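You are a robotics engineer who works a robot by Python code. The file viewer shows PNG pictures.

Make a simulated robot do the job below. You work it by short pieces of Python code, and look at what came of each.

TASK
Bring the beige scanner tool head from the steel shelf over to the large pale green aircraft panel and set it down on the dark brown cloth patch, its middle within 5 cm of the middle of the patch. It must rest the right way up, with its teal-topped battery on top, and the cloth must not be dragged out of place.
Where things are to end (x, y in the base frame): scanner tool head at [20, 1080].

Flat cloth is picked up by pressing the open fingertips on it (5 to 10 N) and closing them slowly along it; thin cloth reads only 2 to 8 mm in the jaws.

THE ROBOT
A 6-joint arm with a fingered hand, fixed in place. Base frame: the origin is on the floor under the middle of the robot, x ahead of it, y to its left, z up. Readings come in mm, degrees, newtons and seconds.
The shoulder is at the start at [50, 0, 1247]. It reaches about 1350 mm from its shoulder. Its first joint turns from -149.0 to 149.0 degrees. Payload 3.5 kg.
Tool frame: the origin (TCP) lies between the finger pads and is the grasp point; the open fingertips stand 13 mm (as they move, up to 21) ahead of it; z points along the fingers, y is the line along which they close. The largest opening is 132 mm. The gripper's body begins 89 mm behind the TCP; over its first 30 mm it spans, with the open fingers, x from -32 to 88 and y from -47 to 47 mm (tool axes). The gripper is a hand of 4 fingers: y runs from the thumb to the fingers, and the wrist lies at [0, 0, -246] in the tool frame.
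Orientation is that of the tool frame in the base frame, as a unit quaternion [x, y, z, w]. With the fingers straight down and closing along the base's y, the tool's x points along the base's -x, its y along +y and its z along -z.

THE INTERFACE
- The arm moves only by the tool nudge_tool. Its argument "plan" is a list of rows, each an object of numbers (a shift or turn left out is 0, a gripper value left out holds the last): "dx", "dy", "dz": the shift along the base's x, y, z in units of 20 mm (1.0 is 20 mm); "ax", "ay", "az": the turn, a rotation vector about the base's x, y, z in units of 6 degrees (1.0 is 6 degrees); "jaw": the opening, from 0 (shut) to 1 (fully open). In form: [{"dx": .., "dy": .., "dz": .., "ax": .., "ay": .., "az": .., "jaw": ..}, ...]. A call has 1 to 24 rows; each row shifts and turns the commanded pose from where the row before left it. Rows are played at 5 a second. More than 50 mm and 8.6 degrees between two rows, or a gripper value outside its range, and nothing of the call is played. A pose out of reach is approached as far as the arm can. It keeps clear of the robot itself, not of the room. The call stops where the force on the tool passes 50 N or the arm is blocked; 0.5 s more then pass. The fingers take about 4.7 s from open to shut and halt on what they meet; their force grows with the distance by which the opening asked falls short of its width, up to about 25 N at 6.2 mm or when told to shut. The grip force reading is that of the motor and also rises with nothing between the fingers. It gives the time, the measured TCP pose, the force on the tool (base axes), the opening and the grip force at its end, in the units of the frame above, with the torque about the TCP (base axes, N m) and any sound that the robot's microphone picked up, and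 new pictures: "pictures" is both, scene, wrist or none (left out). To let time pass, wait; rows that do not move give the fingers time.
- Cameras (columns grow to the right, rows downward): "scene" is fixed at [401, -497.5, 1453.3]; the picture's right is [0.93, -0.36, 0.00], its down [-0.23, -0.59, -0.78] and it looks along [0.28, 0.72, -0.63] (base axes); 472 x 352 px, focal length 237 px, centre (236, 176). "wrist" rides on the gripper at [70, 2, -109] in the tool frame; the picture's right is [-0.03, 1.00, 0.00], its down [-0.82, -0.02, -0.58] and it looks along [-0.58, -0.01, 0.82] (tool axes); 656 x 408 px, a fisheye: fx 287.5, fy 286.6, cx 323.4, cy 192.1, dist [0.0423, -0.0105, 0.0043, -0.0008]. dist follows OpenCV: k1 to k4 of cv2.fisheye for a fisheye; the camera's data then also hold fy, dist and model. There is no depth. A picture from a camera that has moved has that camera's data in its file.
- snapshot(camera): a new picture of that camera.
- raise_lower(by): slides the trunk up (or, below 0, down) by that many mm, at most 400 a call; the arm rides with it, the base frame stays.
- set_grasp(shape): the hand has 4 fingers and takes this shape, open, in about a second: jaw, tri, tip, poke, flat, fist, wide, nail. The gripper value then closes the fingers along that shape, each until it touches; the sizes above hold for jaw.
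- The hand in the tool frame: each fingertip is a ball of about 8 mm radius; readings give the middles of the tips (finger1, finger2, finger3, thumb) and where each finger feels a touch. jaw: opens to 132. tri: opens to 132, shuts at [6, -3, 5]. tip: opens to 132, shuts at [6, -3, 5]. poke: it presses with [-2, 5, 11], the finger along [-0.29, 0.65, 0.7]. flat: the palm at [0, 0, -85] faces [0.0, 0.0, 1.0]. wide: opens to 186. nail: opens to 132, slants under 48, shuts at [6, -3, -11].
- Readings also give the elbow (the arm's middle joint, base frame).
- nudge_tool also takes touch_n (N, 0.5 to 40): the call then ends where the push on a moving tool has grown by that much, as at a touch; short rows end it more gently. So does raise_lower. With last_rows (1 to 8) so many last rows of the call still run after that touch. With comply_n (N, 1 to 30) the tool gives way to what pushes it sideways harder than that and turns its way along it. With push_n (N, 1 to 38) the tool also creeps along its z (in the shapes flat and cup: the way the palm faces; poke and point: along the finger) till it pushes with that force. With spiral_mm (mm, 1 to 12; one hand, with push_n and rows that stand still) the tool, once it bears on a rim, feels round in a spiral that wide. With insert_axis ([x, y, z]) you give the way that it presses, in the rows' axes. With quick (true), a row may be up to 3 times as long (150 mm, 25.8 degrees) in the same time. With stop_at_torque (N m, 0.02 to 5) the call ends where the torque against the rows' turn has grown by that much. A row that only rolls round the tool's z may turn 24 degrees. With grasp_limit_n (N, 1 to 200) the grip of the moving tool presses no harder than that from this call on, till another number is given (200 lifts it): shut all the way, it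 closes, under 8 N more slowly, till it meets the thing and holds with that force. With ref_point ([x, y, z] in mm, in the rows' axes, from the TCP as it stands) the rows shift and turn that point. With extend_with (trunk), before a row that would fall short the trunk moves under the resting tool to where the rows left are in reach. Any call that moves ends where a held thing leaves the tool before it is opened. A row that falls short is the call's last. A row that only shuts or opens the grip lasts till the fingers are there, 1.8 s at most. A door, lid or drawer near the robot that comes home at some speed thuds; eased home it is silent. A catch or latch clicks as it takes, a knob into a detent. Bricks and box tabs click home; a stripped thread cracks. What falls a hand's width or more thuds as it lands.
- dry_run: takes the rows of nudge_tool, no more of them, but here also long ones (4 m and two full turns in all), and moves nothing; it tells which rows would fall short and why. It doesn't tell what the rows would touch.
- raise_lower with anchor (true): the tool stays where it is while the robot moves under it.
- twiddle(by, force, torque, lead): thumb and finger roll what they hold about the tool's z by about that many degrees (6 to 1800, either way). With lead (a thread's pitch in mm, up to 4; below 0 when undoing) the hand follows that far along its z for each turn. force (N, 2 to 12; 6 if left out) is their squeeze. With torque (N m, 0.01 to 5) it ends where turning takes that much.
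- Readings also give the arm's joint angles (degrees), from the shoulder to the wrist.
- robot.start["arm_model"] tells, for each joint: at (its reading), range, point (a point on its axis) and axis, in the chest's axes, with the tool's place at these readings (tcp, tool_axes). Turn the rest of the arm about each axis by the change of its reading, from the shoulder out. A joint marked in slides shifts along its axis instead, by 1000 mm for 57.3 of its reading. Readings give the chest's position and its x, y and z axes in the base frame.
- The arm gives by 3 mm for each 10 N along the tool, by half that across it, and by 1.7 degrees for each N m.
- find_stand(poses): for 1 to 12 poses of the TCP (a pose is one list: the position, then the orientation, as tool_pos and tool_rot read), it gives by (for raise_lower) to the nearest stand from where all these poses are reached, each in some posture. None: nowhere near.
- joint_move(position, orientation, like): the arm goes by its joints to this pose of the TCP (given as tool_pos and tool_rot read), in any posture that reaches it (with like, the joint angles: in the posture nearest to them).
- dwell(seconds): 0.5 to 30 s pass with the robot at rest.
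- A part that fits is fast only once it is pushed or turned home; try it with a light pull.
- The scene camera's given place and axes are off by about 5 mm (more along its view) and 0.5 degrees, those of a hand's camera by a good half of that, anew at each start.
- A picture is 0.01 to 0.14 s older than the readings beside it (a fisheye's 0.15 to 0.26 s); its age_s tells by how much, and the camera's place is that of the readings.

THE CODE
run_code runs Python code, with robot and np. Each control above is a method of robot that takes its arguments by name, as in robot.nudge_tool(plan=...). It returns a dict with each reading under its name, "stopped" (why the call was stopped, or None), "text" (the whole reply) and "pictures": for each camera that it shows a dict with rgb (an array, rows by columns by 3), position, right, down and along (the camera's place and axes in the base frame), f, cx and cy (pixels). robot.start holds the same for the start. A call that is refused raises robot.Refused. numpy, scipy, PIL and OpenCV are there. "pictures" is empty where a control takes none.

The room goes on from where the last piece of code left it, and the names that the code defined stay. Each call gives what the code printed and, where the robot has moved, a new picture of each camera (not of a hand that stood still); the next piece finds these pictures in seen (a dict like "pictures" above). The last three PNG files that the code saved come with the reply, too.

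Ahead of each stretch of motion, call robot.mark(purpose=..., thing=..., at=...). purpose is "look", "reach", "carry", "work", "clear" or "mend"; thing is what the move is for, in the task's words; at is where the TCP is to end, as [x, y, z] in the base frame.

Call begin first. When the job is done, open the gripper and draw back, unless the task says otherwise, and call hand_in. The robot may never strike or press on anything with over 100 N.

Request:
begin()

```text
The code runs in /workdir/runs/start0.
t: 0.0
tool_pos: [100.7, 653.7, 1001.3]
tool_rot: [0.0, 1.0, 0.0, 0.0]
contact_force: [-0.1, 0.3, -0.1]
wrist_torque: [-0.05, -0.02, -0.03]
grip_width: 131.7
gripper_force: 0.0
shape: jaw
fingertips: [[18.7, 74.3, 4.9], [-18.2, 73.6, 4.8], [-17.4, -74.1, 4.8], [17.4, -74.1, 5.2]]
joint angles: [-85.6, 0.0, 5.3, 4.8, 0.0, -90.0, -4.4]
elbow: [91.7, 553.8, 1249.8]
trunk travel left (down, up): [-912.0, 58.0]
chest position: [0.6, -0.2, 1247.7]
chest axes: [[1.0, 0.0, 0.0], [0.0, 1.0, 0.0], [0.0, 0.0, 1.0]]
at 0 s; pictures: scene, wrist
```

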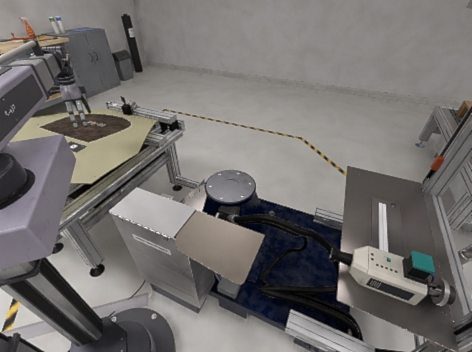

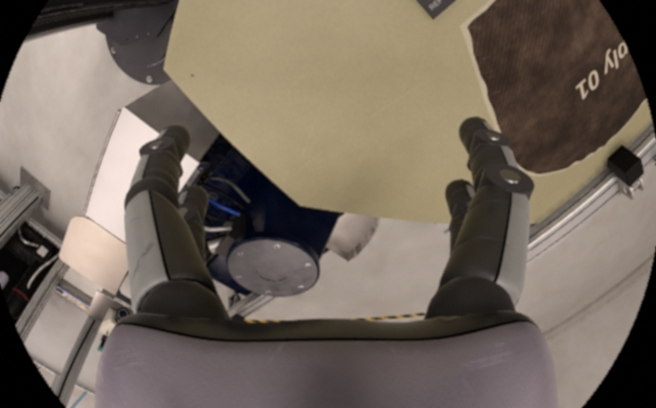

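```python
from PIL import Image
import json
s=robot.start
for k,v in s.items():
    if k not in('pictures',): print(k,v)
for c,p in s['pictures'].items():
    print(c,{k:v for k,v in p.items() if k!='rgb'})
im=Image.fromarray(s['pictures']['scene']['rgb'])
im.resize((472*3,352*3),Image.LANCZOS).save('a.png')
im.crop((320,200,472,352)).resize((152*7,152*7),Image.BICUBIC).save('b.png')
im.crop((0,60,200,220)).resize((200*6,160*6),Image.BICUBIC).save('c.png')
```

```text
stopped None
text t: 0.0
tool_pos: [100.7, 653.7, 1001.3]
tool_rot: [0.0, 1.0, 0.0, 0.0]
contact_force: [-0.1, 0.3, -0.1]
wrist_torque: [-0.05, -0.02, -0.03]
grip_width: 131.7
gripper_force: 0.0
shape: jaw
fingertips: [[18.7, 74.3, 4.9], [-18.2, 73.6, 4.8], [-17.4, -74.1, 4.8], [17.4, -74.1, 5.2]]
joint angles: [-85.6, 0.0, 5.3, 4.8, 0.0, -90.0, -4.4]
elbow: [91.7, 553.8, 1249.8]
trunk travel left (down, up): [-912.0, 58.0]
chest position: [0.6, -0.2, 1247.7]
chest axes: [[1.0, 0.0, 0.0], [0.0, 1.0, 0.0], [0.0, 0.0, 1.0]]
t 0.0
tool_pos [100.7, 653.7, 1001.3]
tool_rot [0.0, 1.0, 0.0, 0.0]
contact_force [-0.1, 0.3, -0.1]
wrist_torque [-0.05, -0.02, -0.03]
grip_width 131.7
gripper_force 0.0
shape jaw
fingertips [[18.7, 74.3, 4.9], [-18.2, 73.6, 4.8], [-17.4, -74.1, 4.8], [17.4, -74.1, 5.2]]
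joint angles [-85.6, 0.0, 5.3, 4.8, 0.0, -90.0, -4.4]
elbow [91.7, 553.8, 1249.8]
trunk travel left (down, up) [-912.0, 58.0]
chest position [0.6, -0.2, 1247.7]
chest axes [[1.0, 0.0, 0.0], [0.0, 1.0, 0.0], [0.0, 0.0, 1.0]]
arm_model {'at': [-85.58, 0.0, 5.3, 4.75, 0.0, -90.0, -4.42], 'range': [[-147.0, 147.0], [0.0, 0.0], [0.0, 18.0], [0.0, 18.0], [-164.0, 164.0], [-115.0, 115.0], [-172.0, 172.0]], 'point': [[50.0, 0.0, -110.0], [50.0, 0.0, 0.0], [84.9, 451.2, 0.0], [92.8, 553.8, 0.0], [92.8, 553.8, 0.0], [100.5, 653.5, 0.0], [100.6, 653.5, -65.0]], 'axis': [[0.0, 0.0, -1.0], [0.0, 0.0, 0.0], [0.0771, 0.997, 0.0], [0.0771, 0.997, 0.0], [0.0771, 0.997, 0.0], [0.997, -0.0771, 0.0], [0.0, 0.0, -1.0]], 'slides': [False, False, True, True, False, False, False], 'tcp': [100.6, 653.5, -246.3], 'tool_axes': [[-1.0, 0.0, 0.0], [0.0, 1.0, 0.0], [0.0, 0.0, -1.0]]}
scene {'position': array([ 401. , -497.5, 1453.3]), 'right': array([ 0.9317, -0.3631,  0.    ]), 'down': array([-0.229 , -0.5876, -0.7761]), 'along': array([ 0.2818,  0.7231, -0.6306]), 'f': 236.8, 'cx': 236.0, 'cy': 176.0, 'age_s': 0.093}
wrist {'position': array([  31.3,  655.5, 1110.4]), 'right': array([ 0.0265,  0.9997, -0.0013]), 'down': array([ 0.8164, -0.0209,  0.577 ]), 'along': array([ 0.5768, -0.0164, -0.8167]), 'f': 287.5, 'cx': 323.4, 'cy': 192.1, 'fy': 286.6, 'dist': array([ 0.0423, -0.0105,  0.0043, -0.0008]), 'model': 'fisheye', 'age_s': 0.185}
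at 0 s; pictures: a.png, b.png, c.png
```

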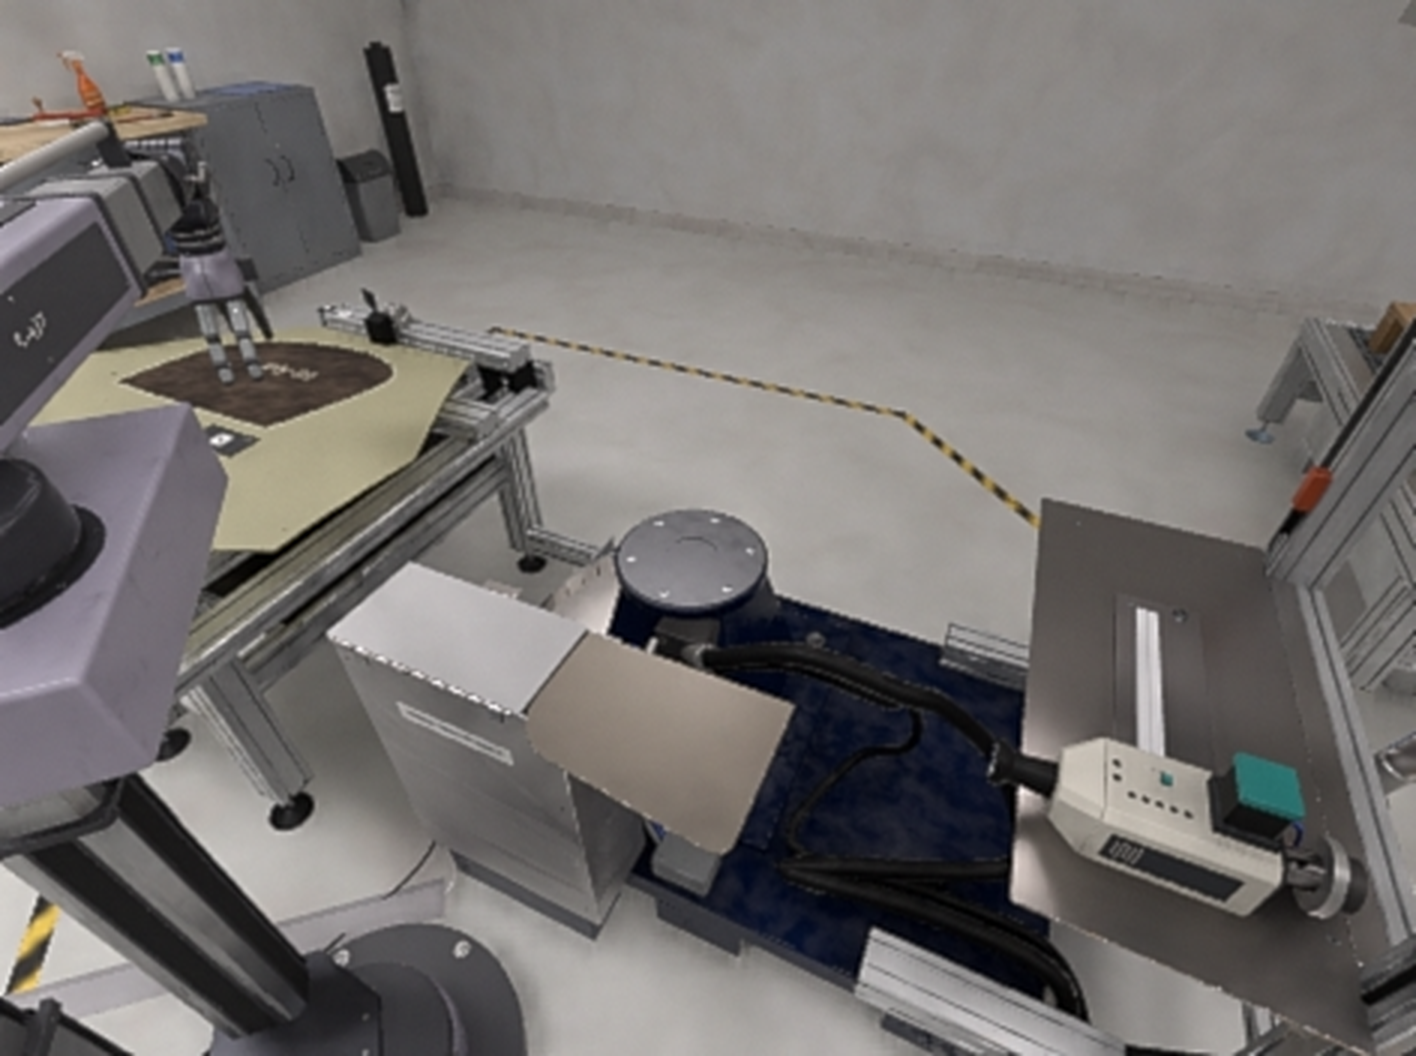

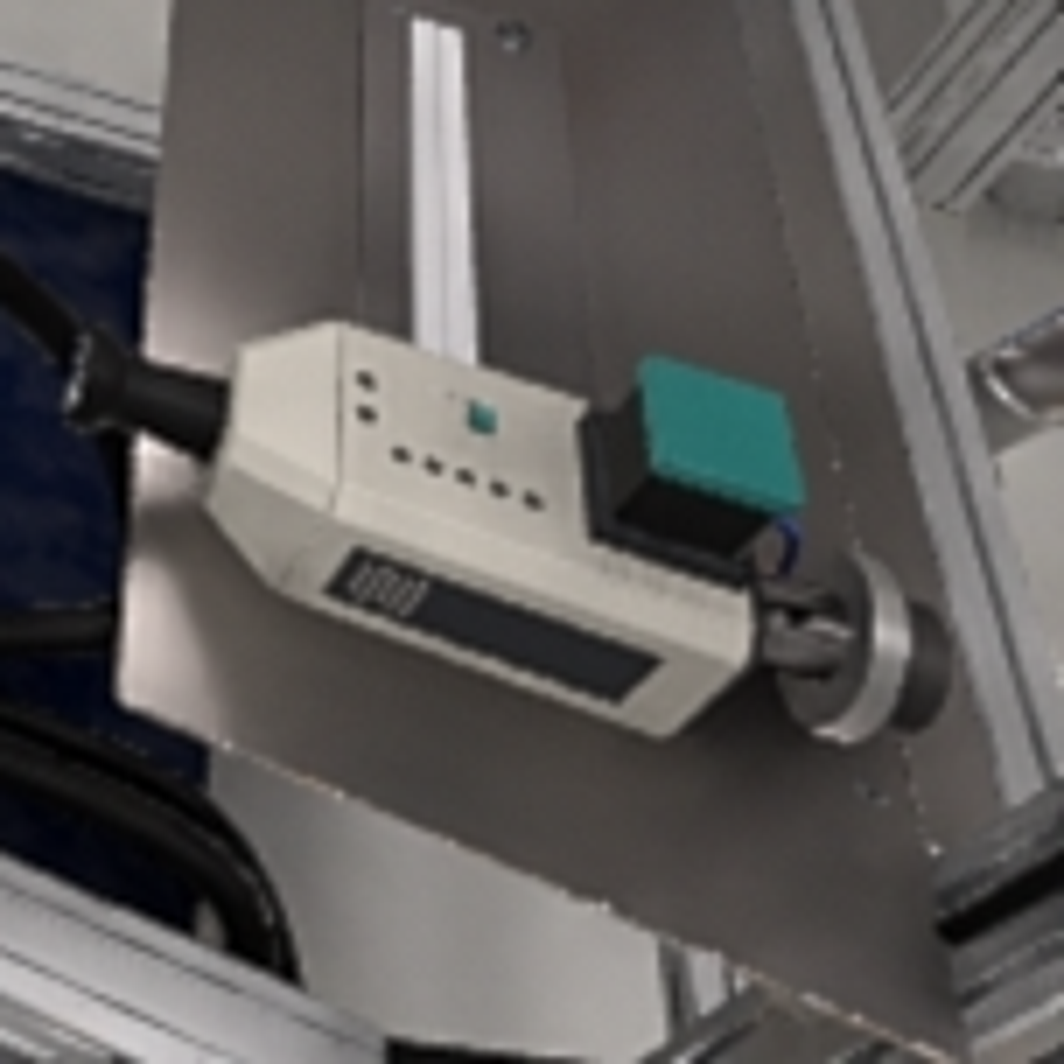

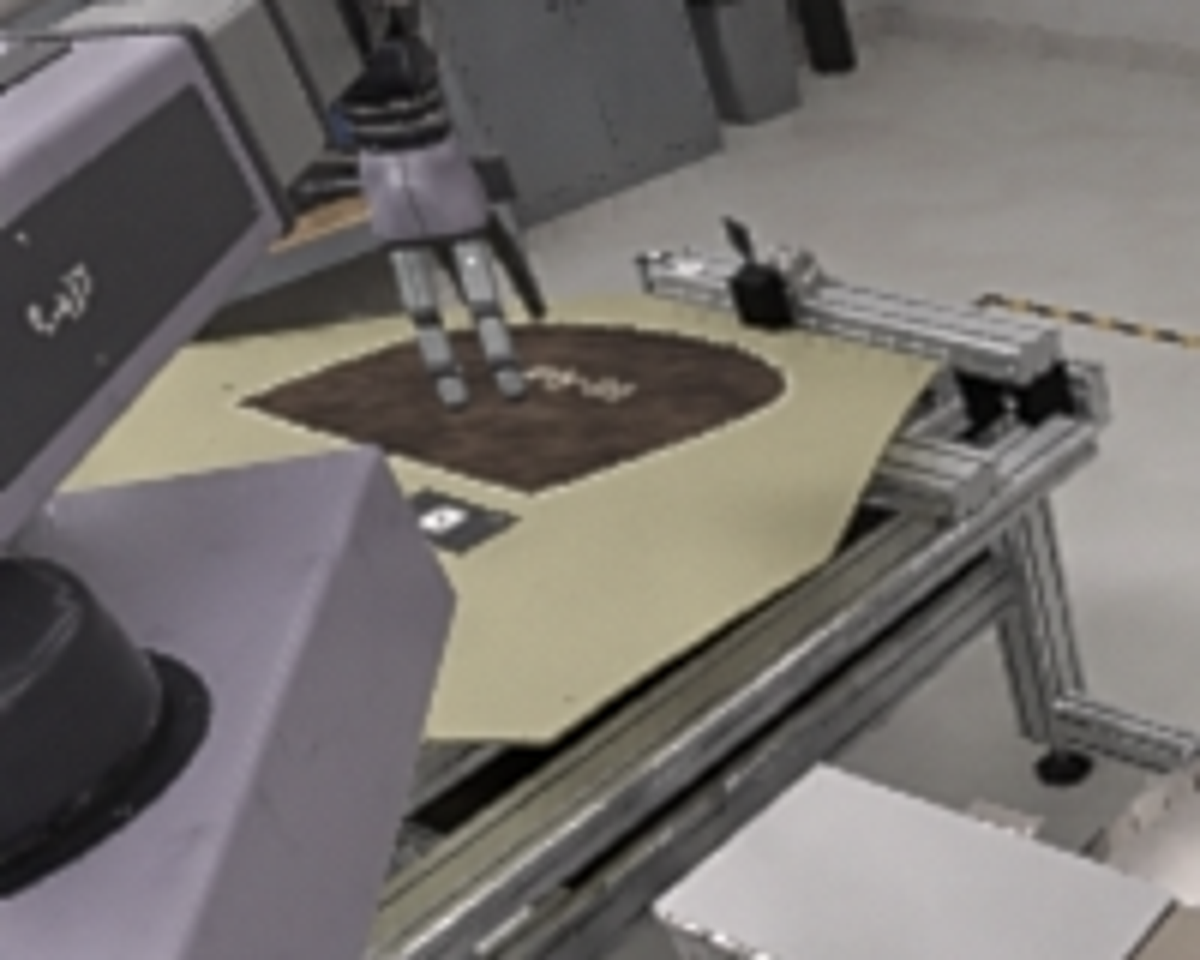

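```python
import cv2
from scipy.spatial.transform import Rotation as R
def ray(p,u,v):
    if p.get('model')=='fisheye':
        xd=(u-p['cx'])/p['f']; yd=(v-p['cy'])/p['fy']; td=np.hypot(xd,yd); k=p['dist']; t=td
        for i in range(30):
            f=t*(1+k[0]*t**2+k[1]*t**4+k[2]*t**6+k[3]*t**8)-td
            df=1+3*k[0]*t**2+5*k[1]*t**4+7*k[2]*t**6+9*k[3]*t**8
            t-=f/df
        s_=np.sin(t)/max(td,1e-9); c=np.array([xd*s_,yd*s_,np.cos(t)])
    else:
        c=np.array([(u-p['cx'])/p['f'],(v-p['cy'])/p['f'],1.])
    d=c[0]*np.array(p['right'])+c[1]*np.array(p['down'])+c[2]*np.array(p['along'])
    return np.array(p['position'],float),d/np.linalg.norm(d)
def proj(p,X):
    d=np.array(X,float)-p['position']; c=np.array([d@p['right'],d@p['down'],d@p['along']])
    if p.get('model')=='fisheye':
        r=np.hypot(c[0],c[1]); t=np.arctan2(r,c[2]); k=p['dist']
        td=t*(1+k[0]*t**2+k[1]*t**4+k[2]*t**6+k[3]*t**8)
        return np.array([p['cx']+p['f']*td*c[0]/r,p['cy']+p['fy']*td*c[1]/r])
    return np.array([p['cx']+p['f']*c[0]/c[2],p['cy']+p['f']*c[1]/c[2]])
def atz(p,u,v,z):
    o,d=ray(p,u,v); return o+d*(z-o[2])/d[2]
def tri(*obs):
    A=np.zeros((3,3));b=np.zeros(3);rs=[ray(*o) for o in obs]
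    for o,d in rs:
        M=np.eye(3)-np.outer(d,d);A+=M;b+=M@o
    X=np.linalg.solve(A,b)
    return X.round(1),[round(float(np.linalg.norm(np.cross(X-o,d))),1) for o,d in rs]
from PIL import ImageDraw
def crop(p,box,k,name,grid=20,gain=1):
    im=Image.fromarray(np.clip((p['rgb']/255.)**(1/gain)*255,0,255).astype('uint8')).crop(box); im=im.resize((im.width*k,im.height*k),Image.BICUBIC)
    d=ImageDraw.Draw(im)
    if grid:
        for u in range(-(-box[0]//grid)*grid,box[2],grid):
            x=(u-box[0]+.5)*k; d.line([(x,0),(x,8)],fill='red'); d.text((x+2,8),str(u),fill='red')
            for v in range(-(-box[1]//grid)*grid,box[3],grid):
                y=(v-box[1]+.5)*k; d.ellipse([x-1,y-1,x+1,y+1],fill='red')
        for v in range(-(-box[1]//grid)*grid,box[3],grid):
            y=(v-box[1]+.5)*k; d.line([(0,y),(8,y)],fill='red'); d.text((10,y-4),str(v),fill='red')
    im.save(name)
def avg(cam,n=6):
    ps=[robot.snapshot(camera=cam)['pictures'][cam] for i in range(n)]
    p=dict(ps[-1]); p['rgb']=np.mean([q['rgb'].astype(float) for q in ps],0).round().astype('uint8'); return p
S0=avg('scene');W0=avg('wrist')
crop(W0,(0,0,656,408),2,'a.png',40)
crop(S0,(0,80,280,300),5,'b.png',20)
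crop(S0,(320,150,472,352),6,'c.png',10)
```

```text
at 0 s; pictures: a.png, b.png, c.png
```

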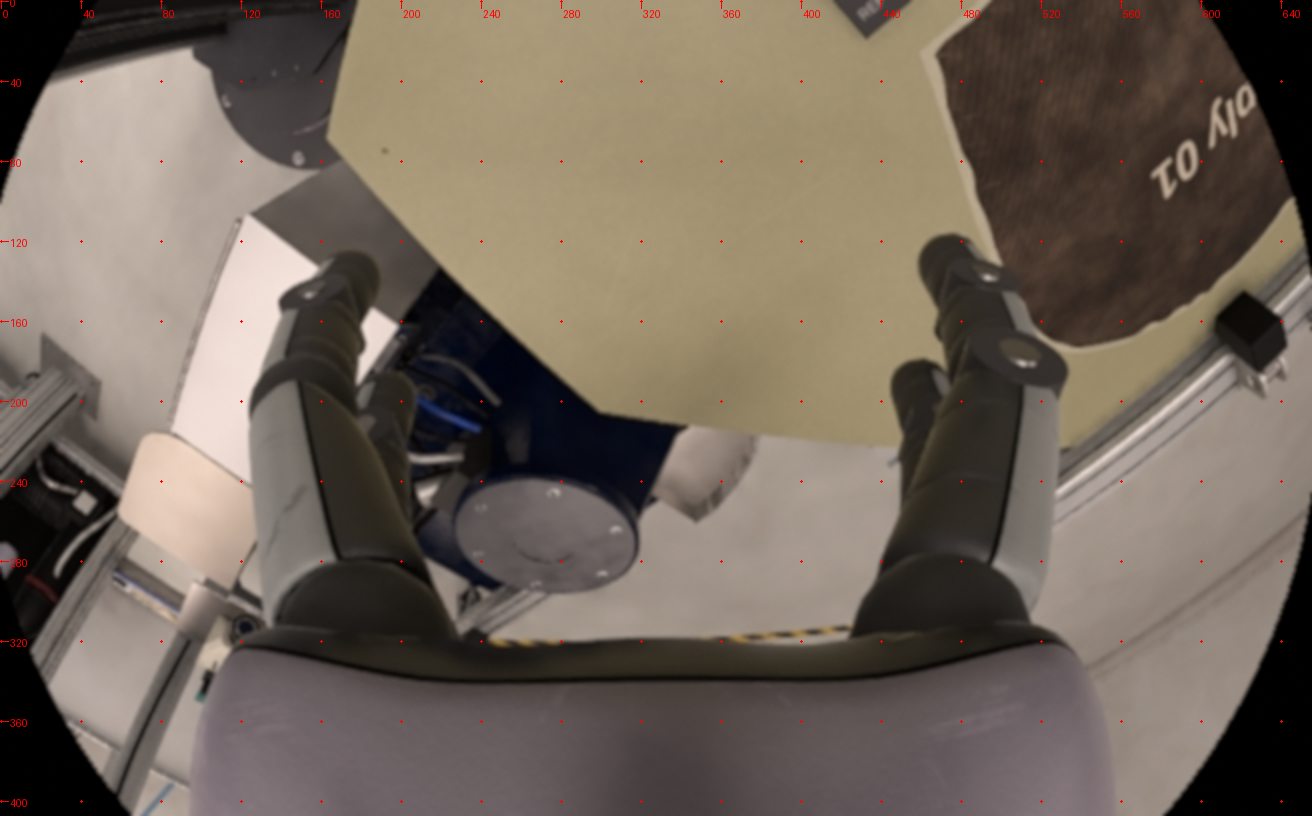

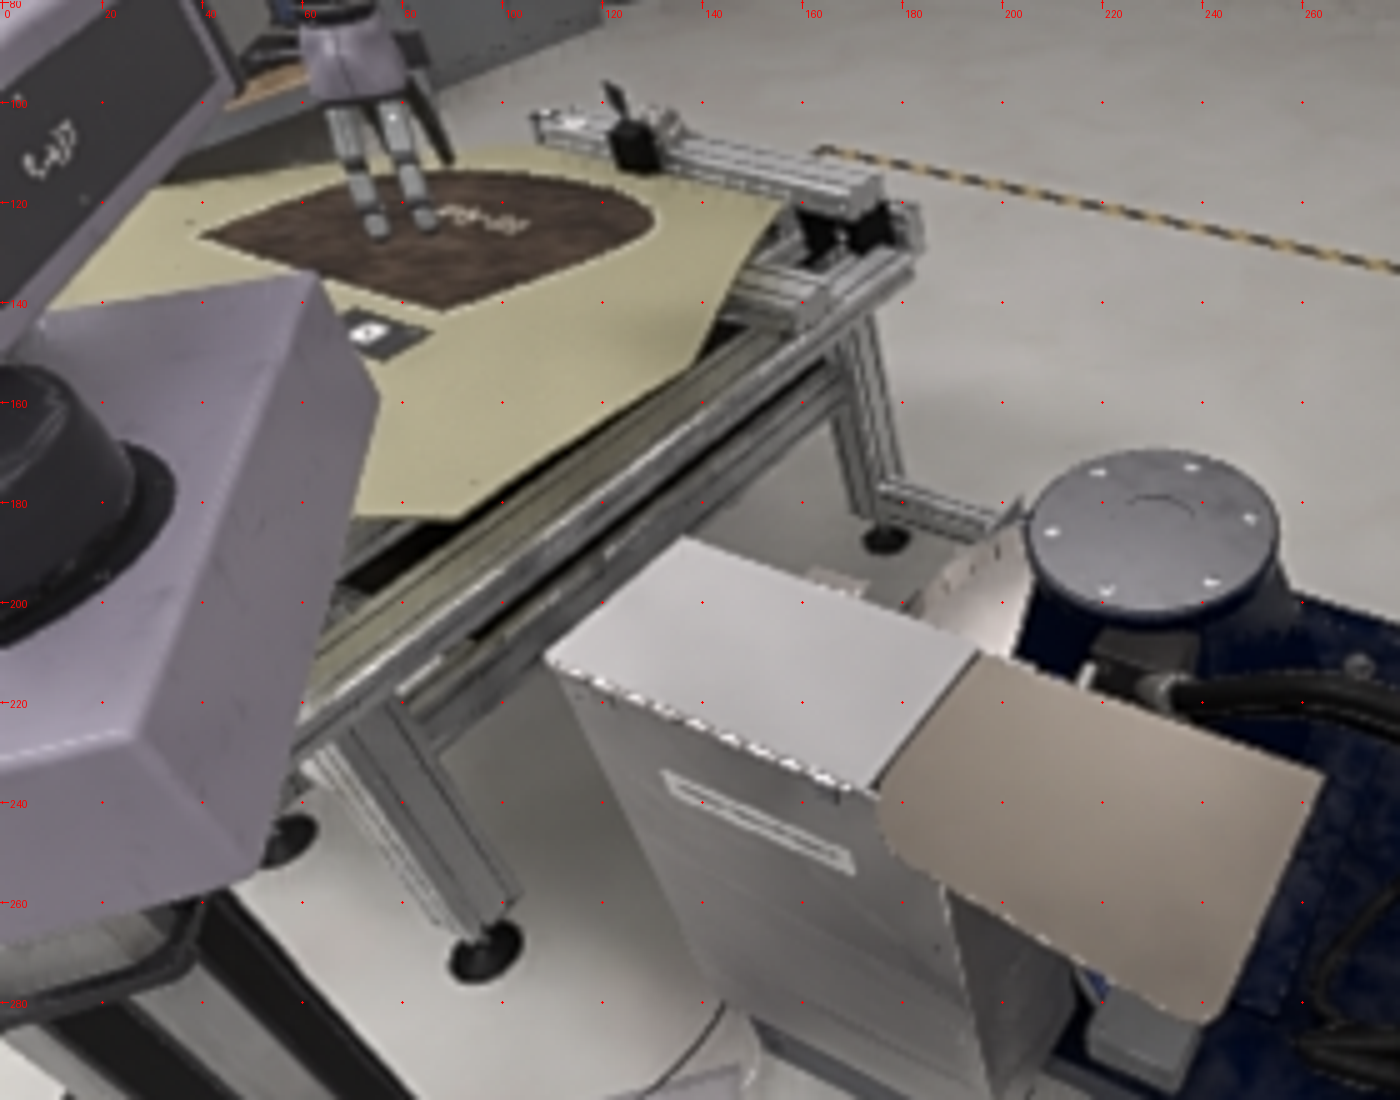

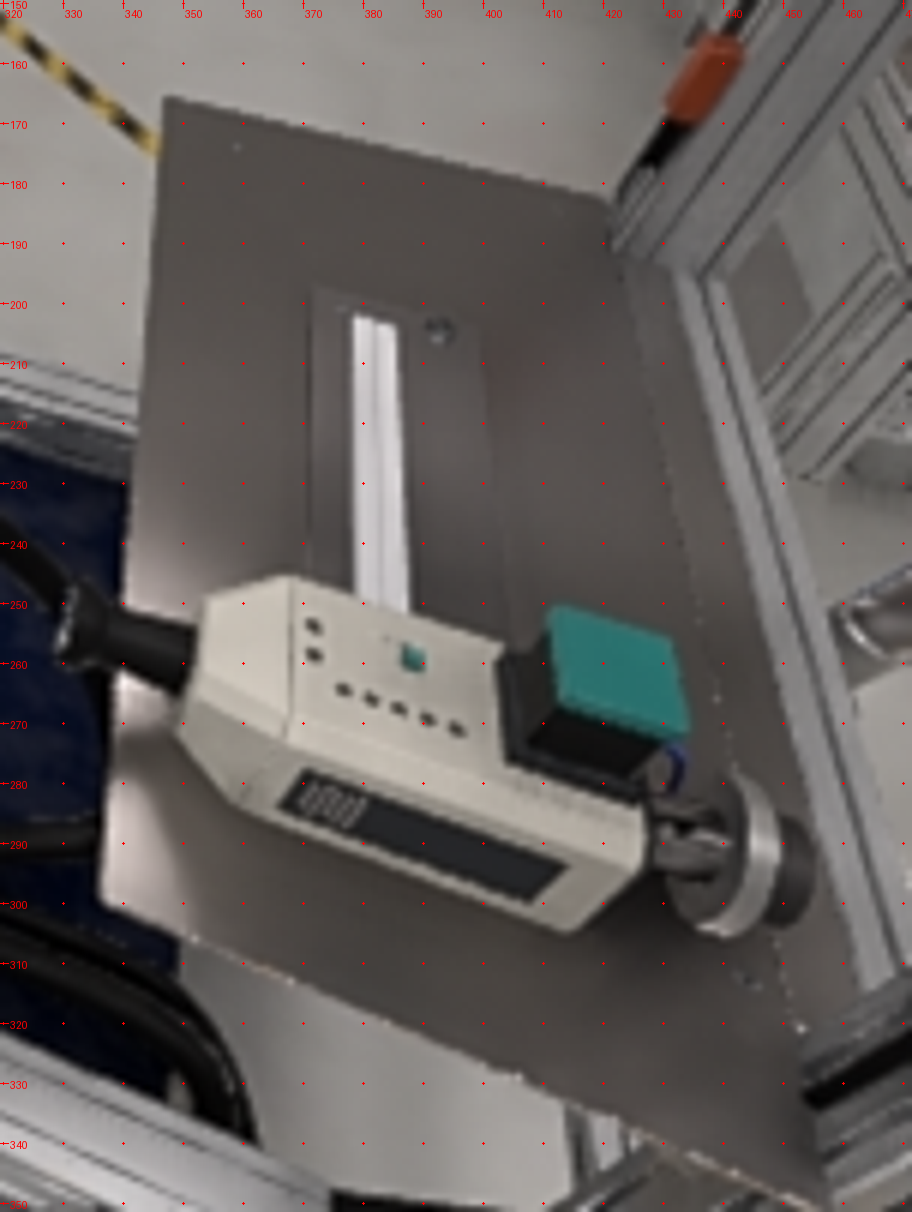

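```python
crop(W0,(40,260,160,400),8,'a.png',10,1.4)
for n,a,b in [('panel corner',(91,183),(163,69)),('dot',(94.5,176),(192,75)),('panel c2',(138,152),(298,205)),('cloth corner',(88,141.5),(467,27)),('marker',(86,146),(433,19)),('cab',(136,187),(199,161)),('cab2',(108.5,211),(122,106)),('disc',(231,185),(272,267)),('clamp',(126.5,109),(625,165)),('teal',(411,250),(99,347)),('nose',(331,254),(122,313)),('shelf corner',(336,300),(97,291))]:
    print(n,tri((S0,*a),(W0,*b)))
```

```text
panel corner (array([ 85.4, 459.7, 777.6]), [10.3, 10.3])
dot (array([ 98.3, 500. , 781.8]), [10.5, 10.5])
panel c2 (array([295.7, 615.6, 786. ]), [11.6, 11.6])
cloth corner (array([ 48.7, 818.7, 791.2]), [12.6, 12.6])
marker (array([ 43.3, 776.5, 790.2]), [11.1, 11.1])
cab (array([255.8, 442.5, 709.5]), [10.4, 10.4])
cab2 (array([139.8, 325.8, 713.1]), [9.6, 9.6])
disc (array([743. , 477.3, 531.8]), [13.0, 13.0])
clamp (array([ 250.6, 1346.4,  728.2]), [8.4, 8.4])
teal (array([1052.2, -305.1,  793.1]), [21.4, 21.4])
nose (array([ 917.7, -155.3,  656.5]), [4.5, 4.5])
shelf corner (array([ 853.9, -283.8,  608. ]), [0.2, 0.2])
at 0 s; pictures: a.png
```

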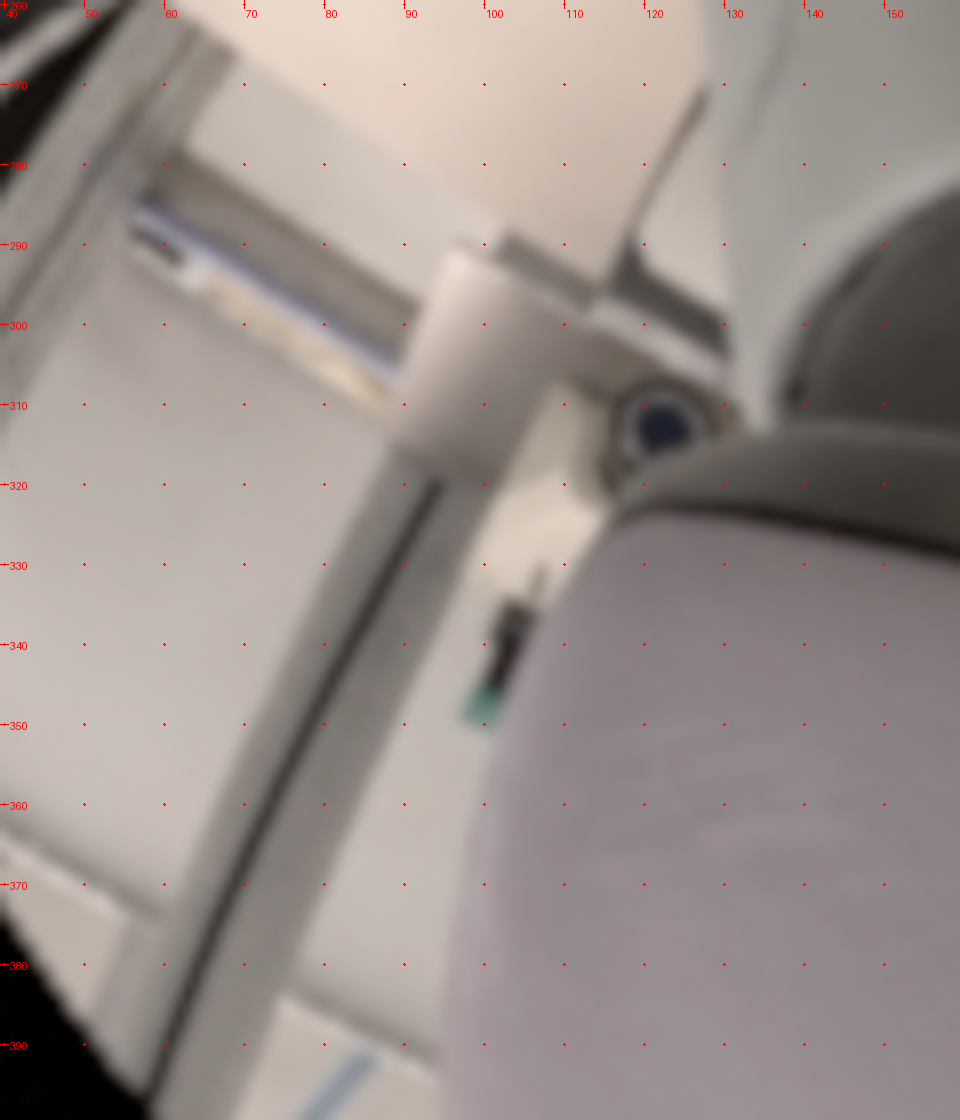

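```python
print(tri((S0,412,266),(W0,98,347)))
T=np.array(s['tool_pos']);Rm=R.from_quat(s['tool_rot']).as_matrix()
for f in s['fingertips']:
    X=T+Rm@np.array(f); print(X.round(1),proj(S0,X).round(1),proj(W0,X).round(1))
for z in (610,660,700):
    print(z)
    for n,a,h in [('shelf near',(336,300),0),('shelf far',(346.5,165.5),0),('shelf farR',(421,183),0),('shelf nearR',(455,350),0),('body bottom R',(414,305),0),('body bot L',(358,283),0),('top nearL',(367.5,269),100),('top farL',(367.5,245.5),100),('top nearR',(426,284),100),('nose',(331,254),50),('flange',(452,294),50),('teal',(422,261),150)]:
        print('  ',n,atz(S0,*a,z+h).round())
crop(S0,(50,70,110,140),14,'a.png',10)
```

```text
(array([1050.8, -329.1,  775.4]), [0.1, 0.1])
[ 82.  728.  996.4] [ 73.9 112.1] [481.2 137. ]
[118.9 727.3 996.5] [ 82.9 111. ] [462.9 200.1]
[118.1 579.6 996.5] [ 79.  124.8] [187.  204.6]
[ 83.3 579.6 996.1] [ 69.6 126.3] [168.  146.5]
610
   shelf near [ 853. -284.  610.]
   shelf far [1429.  323.  610.]
   shelf farR [1695.   47.  610.]
   shelf nearR [1086. -529.  610.]
   body bottom R [1087. -393.  610.]
   body bot L [ 967. -265.  610.]
   top nearL [ 965. -267.  710.]
   top farL [1035. -195.  710.]
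   top nearR [1099. -374.  710.]
   nose [ 920. -154.  660.]
   flange [1194. -420.  660.]
   teal [1111. -324.  760.]
660
   shelf near [ 826. -297.  660.]
   shelf far [1368.  274.  660.]
   shelf farR [1618.   15.  660.]
   shelf nearR [1045. -527.  660.]
   body bottom R [1047. -400.  660.]
   body bot L [ 933. -279.  660.]
   top nearL [ 927. -282.  760.]
   top farL [ 992. -216.  760.]
   top nearR [1052. -382.  760.]
   nose [ 888. -176.  710.]
   flange [1144. -425.  710.]
   teal [1060. -337.  810.]
700
   shelf near [ 804. -307.  700.]
   shelf far [1319.  235.  700.]
   shelf farR [1557.  -11.  700.]
   shelf nearR [1013. -525.  700.]
   body bottom R [1014. -404.  700.]
   body bot L [ 906. -290.  700.]
   top nearL [ 896. -294.  800.]
   top farL [ 958. -232.  800.]
   top nearR [1015. -389.  800.]
   nose [ 861. -193.  750.]
   flange [1104. -429.  750.]
   teal [1019. -347.  850.]
at 0 s; pictures: a.png
```

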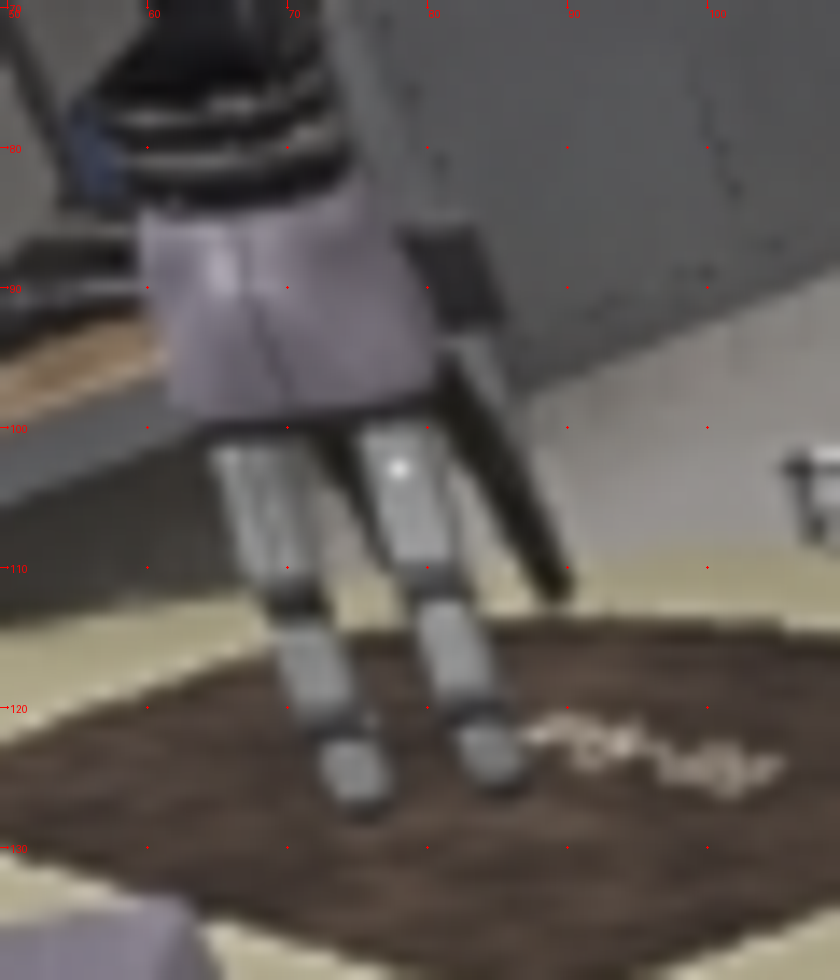

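```python
from scipy.optimize import least_squares
def adj(p,x):
    q=dict(p); M=np.array([p['right'],p['down'],p['along']]).T
    M2=M@R.from_rotvec(np.radians(x[3:6])).as_matrix()
    q['position']=np.array(p['position'])+M@x[:3]; q['right'],q['down'],q['along']=M2.T; return q
pairs=[((91,183),(163,69)),((94.5,176),(192,75)),((138,152),(298,205)),((88,141.5),(467,27)),((86,146),(433,19)),((136,187),(199,161)),((108.5,211),(122,106)),((209.8,186),(276.5,245.5)),((219.3,173.8),(307,264)),((238,173),(300.5,286))]
known=[((118.1,579.6,994),(85,124.7)),((83.3,579.6,994),(75.3,126.3)),((118.9,727.3,994),(89,111))]
def res(x):
    S=adj(S0,x[:6]);W=adj(W0,x[6:12]);r=list(x[:3]/5)+list(x[3:6]/.5)+list(x[6:9]/2)+list(x[9:12]/.3)
    for i,(a,b) in enumerate(pairs):
        X=x[12+3*i:15+3*i]; r+=list((proj(S,X)-a)/.7)+list((proj(W,X)-b)/1)
    for X,a in known: r+=list((proj(S,X)-a)/.7)
    return r
x0=np.r_[np.zeros(12),np.concatenate([tri((S0,*a),(W0,*b))[0] for a,b in pairs])]
o=least_squares(res,x0);print(o.x[:12].round(2),o.cost);print(o.x[12:].reshape(-1,3).round())
xs=o.x[:6];xw=o.x[6:12];S=adj(S0,xs);W=adj(W0,xw)
for n,a,b in [('teal',(412,266),(98,347)),('nose',(331,254),(122,313)),('shelf corner',(336,300),(96,291))]:
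    print(n,tri((S,*a),(W,*b)))
print(robot.dry_run(plan=[{'dx':(600-100)/20,'dy':(300-654)/20,'az':-4},{'dx':430/20,'dy':-570/20,'dz':-6,'az':-3.3},{'dz':-10}])['text'])
```

```text
[-3.02  0.67 -0.87 -0.18 -0.81 -0.1   0.27  0.52 -0.74 -0.1   0.03 -0.01] 3.6872766310746394
[[ 76. 458. 780.]
 [ 88. 499. 785.]
 [280. 613. 792.]
 [ 37. 810. 800.]
 [ 33. 770. 798.]
 [244. 443. 714.]
 [131. 325. 716.]
 [609. 508. 551.]
 [690. 590. 553.]
 [801. 561. 551.]]
teal (array([1038.7, -320.6,  777.8]), [4.8, 4.8])
nose (array([ 905.5, -148.4,  659.8]), [1.5, 1.5])
shelf corner (array([ 840.8, -278.5,  614.9]), [5.2, 5.2])
would fall short: row 2, 3 (row 2: the arm can't take that pose from this posture; short by 711.0 mm and 19.0 degrees; no clear posture reaches the last pose from here; with extend_with the robot looks for a place from which the rows are in reach)
fingertips at the last pose, as now bent (base frame): [[1069.0, -205.0, 676.0], [1095.0, -230.0, 676.0], [992.0, -336.0, 676.0], [966.0, -311.0, 676.0]]
at 0 s; pictures: scene, wrist
```

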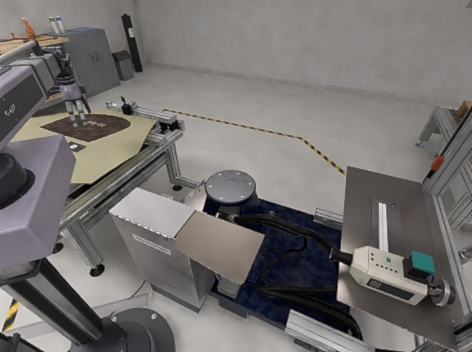

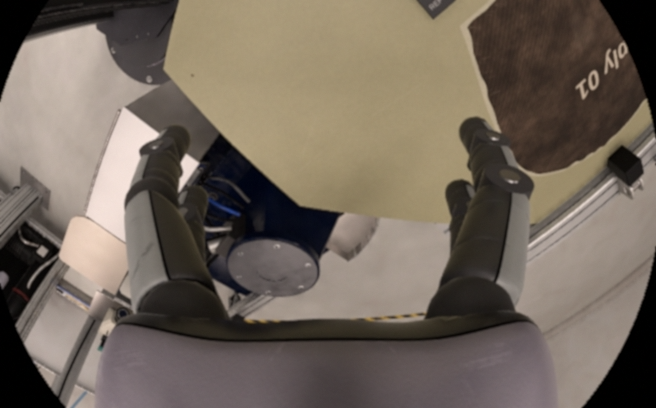

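```python
for dz in (0,-.5,-1,-2,-3,-4,1,2):
    print(dz,robot.dry_run(plan=[{'dx':(600-100)/20,'dy':(300-654)/20,'az':-4},{'dx':430/20,'dy':-570/20,'az':-3.3},{'dz':dz}])['text'])
q=(R.from_euler('z',-44,degrees=True)*R.from_quat([0,1,0,0])).as_quat().tolist()
print(robot.find_stand(poses=[[1030,-270,680]+q]))
print(robot.find_stand(poses=[[20,1080,870,0,1,0,0]]))
# cloth outline
for z in (780,800):
  print(z)
  for a in [(88,141.5),(39.5,126.7),(68,117),(97,113.5),(118,115.5),(128,119.5),(130.5,124),(126,128),(97,123)]:
    print(a,atz(S,*a,z).round())
print(proj(S,(20,1080,800)),proj(W,(20,1080,800)))
print('text end',tri((S,104,125),(W,580,92)))
```

```text
0 every row is in reach
fingertips at the last pose, as now bent (base frame): [[1069.0, -205.0, 996.0], [1095.0, -230.0, 996.0], [992.0, -336.0, 996.0], [966.0, -311.0, 996.0]]
-0.5 would fall short: row 3 (row 3: the arm can't take that pose from this posture; short by 10.0 mm and 0.0 degrees; no clear posture reaches the last pose from here; with extend_with the robot looks for a place from which the rows are in reach)
fingertips at the last pose, as now bent (base frame): [[1069.0, -205.0, 986.0], [1095.0, -230.0, 986.0], [992.0, -336.0, 986.0], [966.0, -311.0, 986.0]]
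-1 would fall short: row 3 (row 3: the arm can't take that pose from this posture; short by 20.0 mm and 0.0 degrees; no clear posture reaches the last pose from here; with extend_with the robot looks for a place from which the rows are in reach)
fingertips at the last pose, as now bent (base frame): [[1069.0, -205.0, 976.0], [1095.0, -230.0, 976.0], [992.0, -336.0, 976.0], [966.0, -311.0, 976.0]]
-2 would fall short: row 3 (row 3: the arm can't take that pose from this posture; short by 40.0 mm and 0.0 degrees; no clear posture reaches the last pose from here; with extend_with the robot looks for a place from which the rows are in reach)
fingertips at the last pose, as now bent (base frame): [[1069.0, -205.0, 956.0], [1095.0, -230.0, 956.0], [992.0, -336.0, 956.0], [966.0, -311.0, 956.0]]
-3 would fall short: row 3 (row 3: the arm can't take that pose from this posture; short by 60.0 mm and 0.0 degrees; no clear posture reaches the last pose from here; with extend_with the robot looks for a place from which the rows are in reach)
fingertips at the last pose, as now bent (base frame): [[1069.0, -205.0, 936.0], [1095.0, -230.0, 936.0], [992.0, -336.0, 936.0], [966.0, -311.0, 936.0]]
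-4 would fall short: row 3 (row 3: the arm can't take that pose from this posture; short by 80.0 mm and 0.0 degrees; no clear posture reaches the last pose from here; with extend_with the robot looks for a place from which the rows are in reach)
fingertips at the last pose, as now bent (base frame): [[1069.0, -205.0, 916.0], [1095.0, -230.0, 916.0], [992.0, -336.0, 916.0], [966.0, -311.0, 916.0]]
1 would fall short: row 3 (row 3: the arm can't take that pose from this posture; short by 20.0 mm and 0.0 degrees; no clear posture reaches the last pose from here; with extend_with the robot looks for a place from which the rows are in reach)
fingertips at the last pose, as now bent (base frame): [[1069.0, -205.0, 1016.0], [1095.0, -230.0, 1016.0], [992.0, -336.0, 1016.0], [966.0, -311.0, 1016.0]]
2 would fall short: row 3 (row 3: the arm can't take that pose from this posture; short by 40.0 mm and 0.0 degrees; no clear posture reaches the last pose from here; with extend_with the robot looks for a place from which the rows are in reach)
fingertips at the last pose, as now bent (base frame): [[1069.0, -205.0, 1036.0], [1095.0, -230.0, 1036.0], [992.0, -336.0, 1036.0], [966.0, -311.0, 1036.0]]
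{'stopped': None, 'text': 'by: None', 'by': None, 'pictures': {}}
{'stopped': None, 'text': 'by: None', 'by': None, 'pictures': {}}
780
(88, 141.5) [ 27. 851. 780.]
(39.5, 126.7) [-270. 1154.  780.]
(68, 117) [-128. 1242.  780.]
(97, 113.5) [  46. 1231.  780.]
(118, 115.5) [ 179. 1146.  780.]
(128, 119.5) [ 240. 1058.  780.]
(130.5, 124) [253. 986. 780.]
(126, 128) [226. 941. 780.]
(97, 123) [  57. 1078.  780.]
800
(88, 141.5) [ 38. 811. 800.]
(39.5, 126.7) [-250. 1105.  800.]
(68, 117) [-112. 1191.  800.]
(97, 113.5) [  57. 1180.  800.]
(118, 115.5) [ 185. 1097.  800.]
(128, 119.5) [ 244. 1012.  800.]
(130.5, 124) [257. 942. 800.]
(126, 128) [231. 898. 800.]
(97, 123) [  67. 1031.  800.]
[ 89.243997   120.88428424] [620.71048797  53.65217271]
text end (array([  97.5, 1034.7,  777.6]), [1.9, 1.9])
at 0 s; pictures: scene, wrist
```

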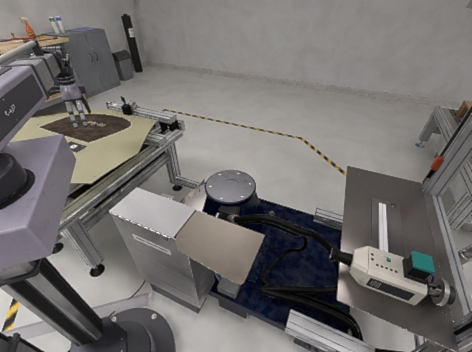

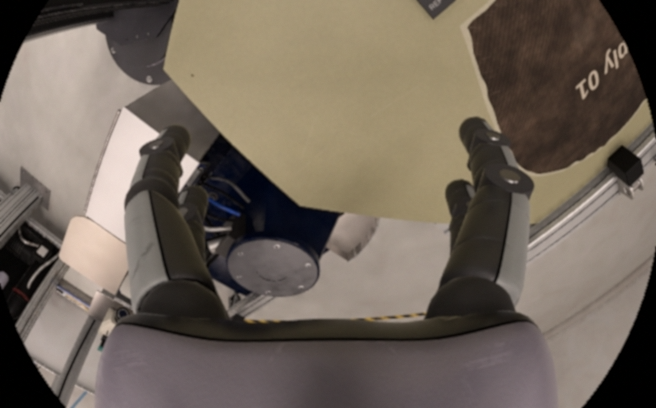

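```python
last=s
def yaw_of(q):
    M=R.from_quat(q).as_matrix(); return np.degrees(np.arctan2(M[1,1],M[0,1]))-90
def prof(n,ramp=3):
    w=np.ones(n)
    for i in range(min(ramp,n//2)): w[i]=w[-1-i]=(i+1)/(ramp+1)
    return np.r_[0,np.cumsum(w)/w.sum()]
def path(p0,p1,dyaw=0,ctrl=None,n=12,ramp=3):
    p0=np.array(p0[:2],float);p1=np.array(p1[:2],float);c=(p0+p1)/2 if ctrl is None else np.array(ctrl,float)
    t=np.linspace(0,1,400)[:,None];P=(1-t)**2*p0+2*t*(1-t)*c+t**2*p1
    L=np.r_[0,np.cumsum(np.linalg.norm(np.diff(P,axis=0),axis=1))];f=prof(n,ramp)
    Q=np.c_[np.interp(f*L[-1],L,P[:,0]),np.interp(f*L[-1],L,P[:,1])];D=np.diff(Q,axis=0)
    print('len',L[-1].round(),'max step',np.linalg.norm(D,axis=1).max().round(1),'radius',np.linalg.norm(Q-[50,0],axis=1).round().min(),np.linalg.norm(Q-[50,0],axis=1).round().max())
    return [{'dx':float(d[0]/20),'dy':float(d[1]/20),'az':float(dyaw*df/6)} for d,df in zip(D,np.diff(f))]
pl=path(s['tool_pos'],(800,-60),-44,(560,400),24,2)
d=robot.dry_run(plan=pl)['text'];print(d)
if d.startswith('every'):
    robot.mark(purpose='reach',thing='scanner tool head',at=[1020,-270,680])
    last=robot.nudge_tool(plan=pl);print(last['text'])
    W1=avg('wrist',4);S1=avg('scene',4)
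    crop(W1,(0,0,656,408),2,'a.png',40)
```

```text
len 1014.0 max step 46.1 radius 567.0 752.0
every row is in reach
fingertips at the last pose, as now bent (base frame): [[838.0, 6.0, 996.0], [864.0, -19.0, 996.0], [762.0, -126.0, 996.0], [736.0, -101.0, 996.0]]
t: 5.2
tool_pos: [800.8, -60.4, 1000.7]
tool_rot: [0.375, 0.927, 0.003, -0.001]
contact_force: [-0.3, 0.1, 1.2]
wrist_torque: [0.02, 0.01, 0.0]
grip_width: 131.7
gripper_force: 0.0
shape: jaw
fingertips: [[18.7, 74.3, 4.9], [-18.2, 73.6, 4.8], [-17.4, -74.1, 4.8], [17.4, -74.1, 5.2]]
joint angles: [4.7, 0.0, 8.0, 7.6, 0.3, -90.0, -50.7]
elbow: [701.9, -51.0, 1244.2]
joints allow a turn about the tool's z of: [220.0, -120.0]
trunk travel left (down, up): [-912.0, 58.0]
chest position: [0.7, -0.2, 1247.7]
chest axes: [[1.0, 0.0, -0.0001], [0.0, 1.0, 0.0], [0.0001, 0.0, 1.0]]
at 5 s; pictures: scene, wrist, a.png
```

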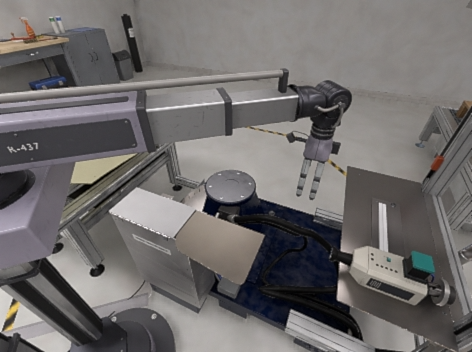

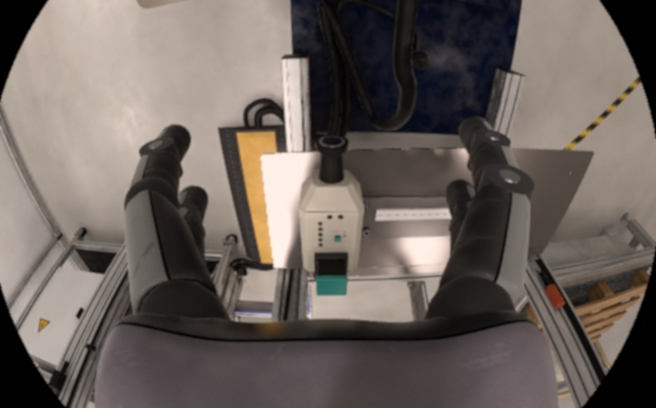

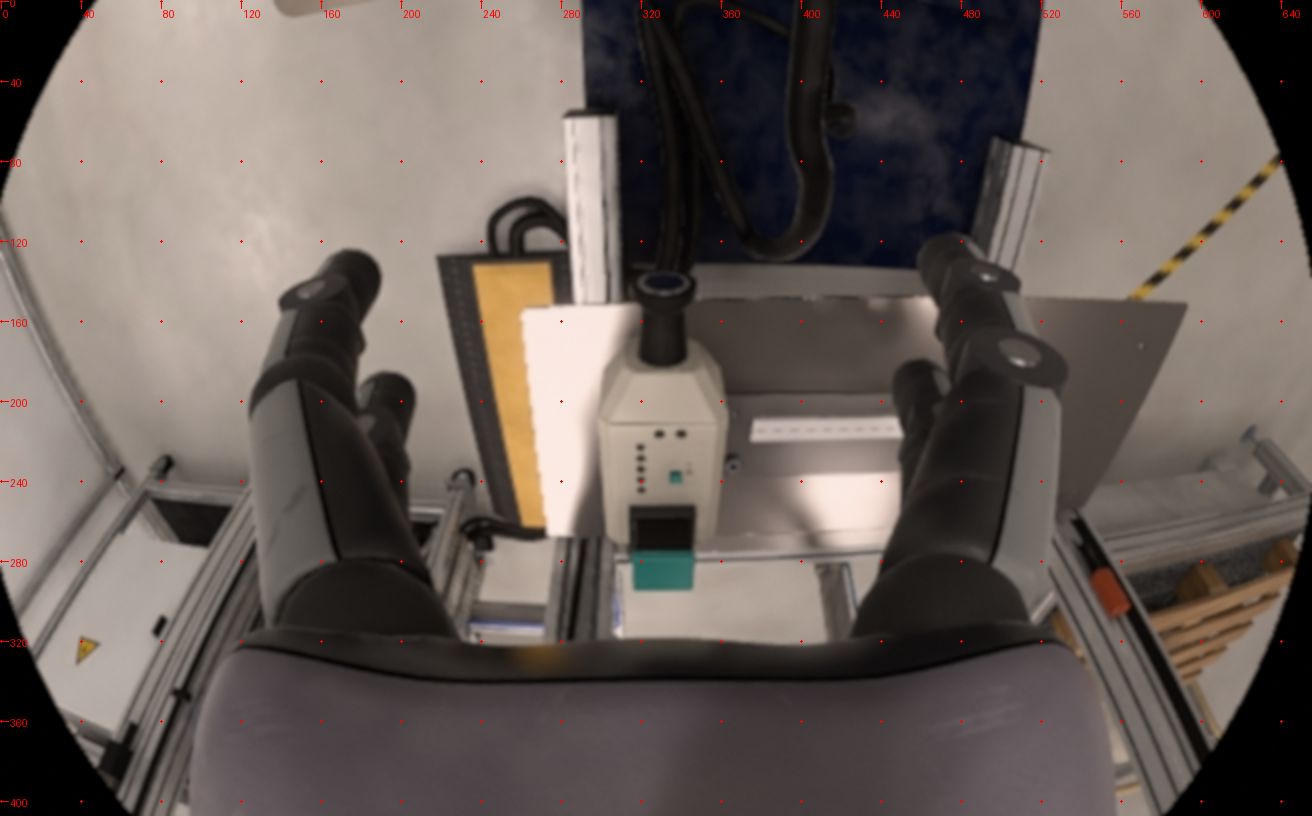

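```python
crop(W1,(250,125,390,305),7,'a.png',10)
crop(S0,(325,235,465,315),10,'b.png',10,1.3)
crop(S1,(280,120,350,210),10,'c.png',10,1.2)
T=np.array(last['tool_pos']);Rm=R.from_quat(last['tool_rot']).as_matrix()
for f in last['fingertips']:
    X=T+Rm@np.array(f); print(X.round(1),proj(S,X).round(1))
print({k:v for k,v in W1.items() if k!='rgb'})
```

```text
[839.    6.  996.2] [309.3 162.5]
[865.1 -20.1 996.2] [320.9 165.2]
[ 761.8 -125.7  995.5] [312.9 194.7]
[ 736.8 -101.5  995.2] [300.3 191.4]
{'position': array([ 752.3,  -12.3, 1111.4]), 'right': array([0.7134, 0.7008, 0.0035]), 'down': array([ 0.5716, -0.5848,  0.5756]), 'along': array([ 0.4054, -0.4086, -0.8177]), 'f': 287.5, 'cx': 323.4, 'cy': 192.1, 'fy': 286.6, 'dist': array([ 0.0423, -0.0105,  0.0043, -0.0008]), 'model': 'fisheye', 'age_s': 0.172}
at 5 s; pictures: a.png, b.png, c.png
```

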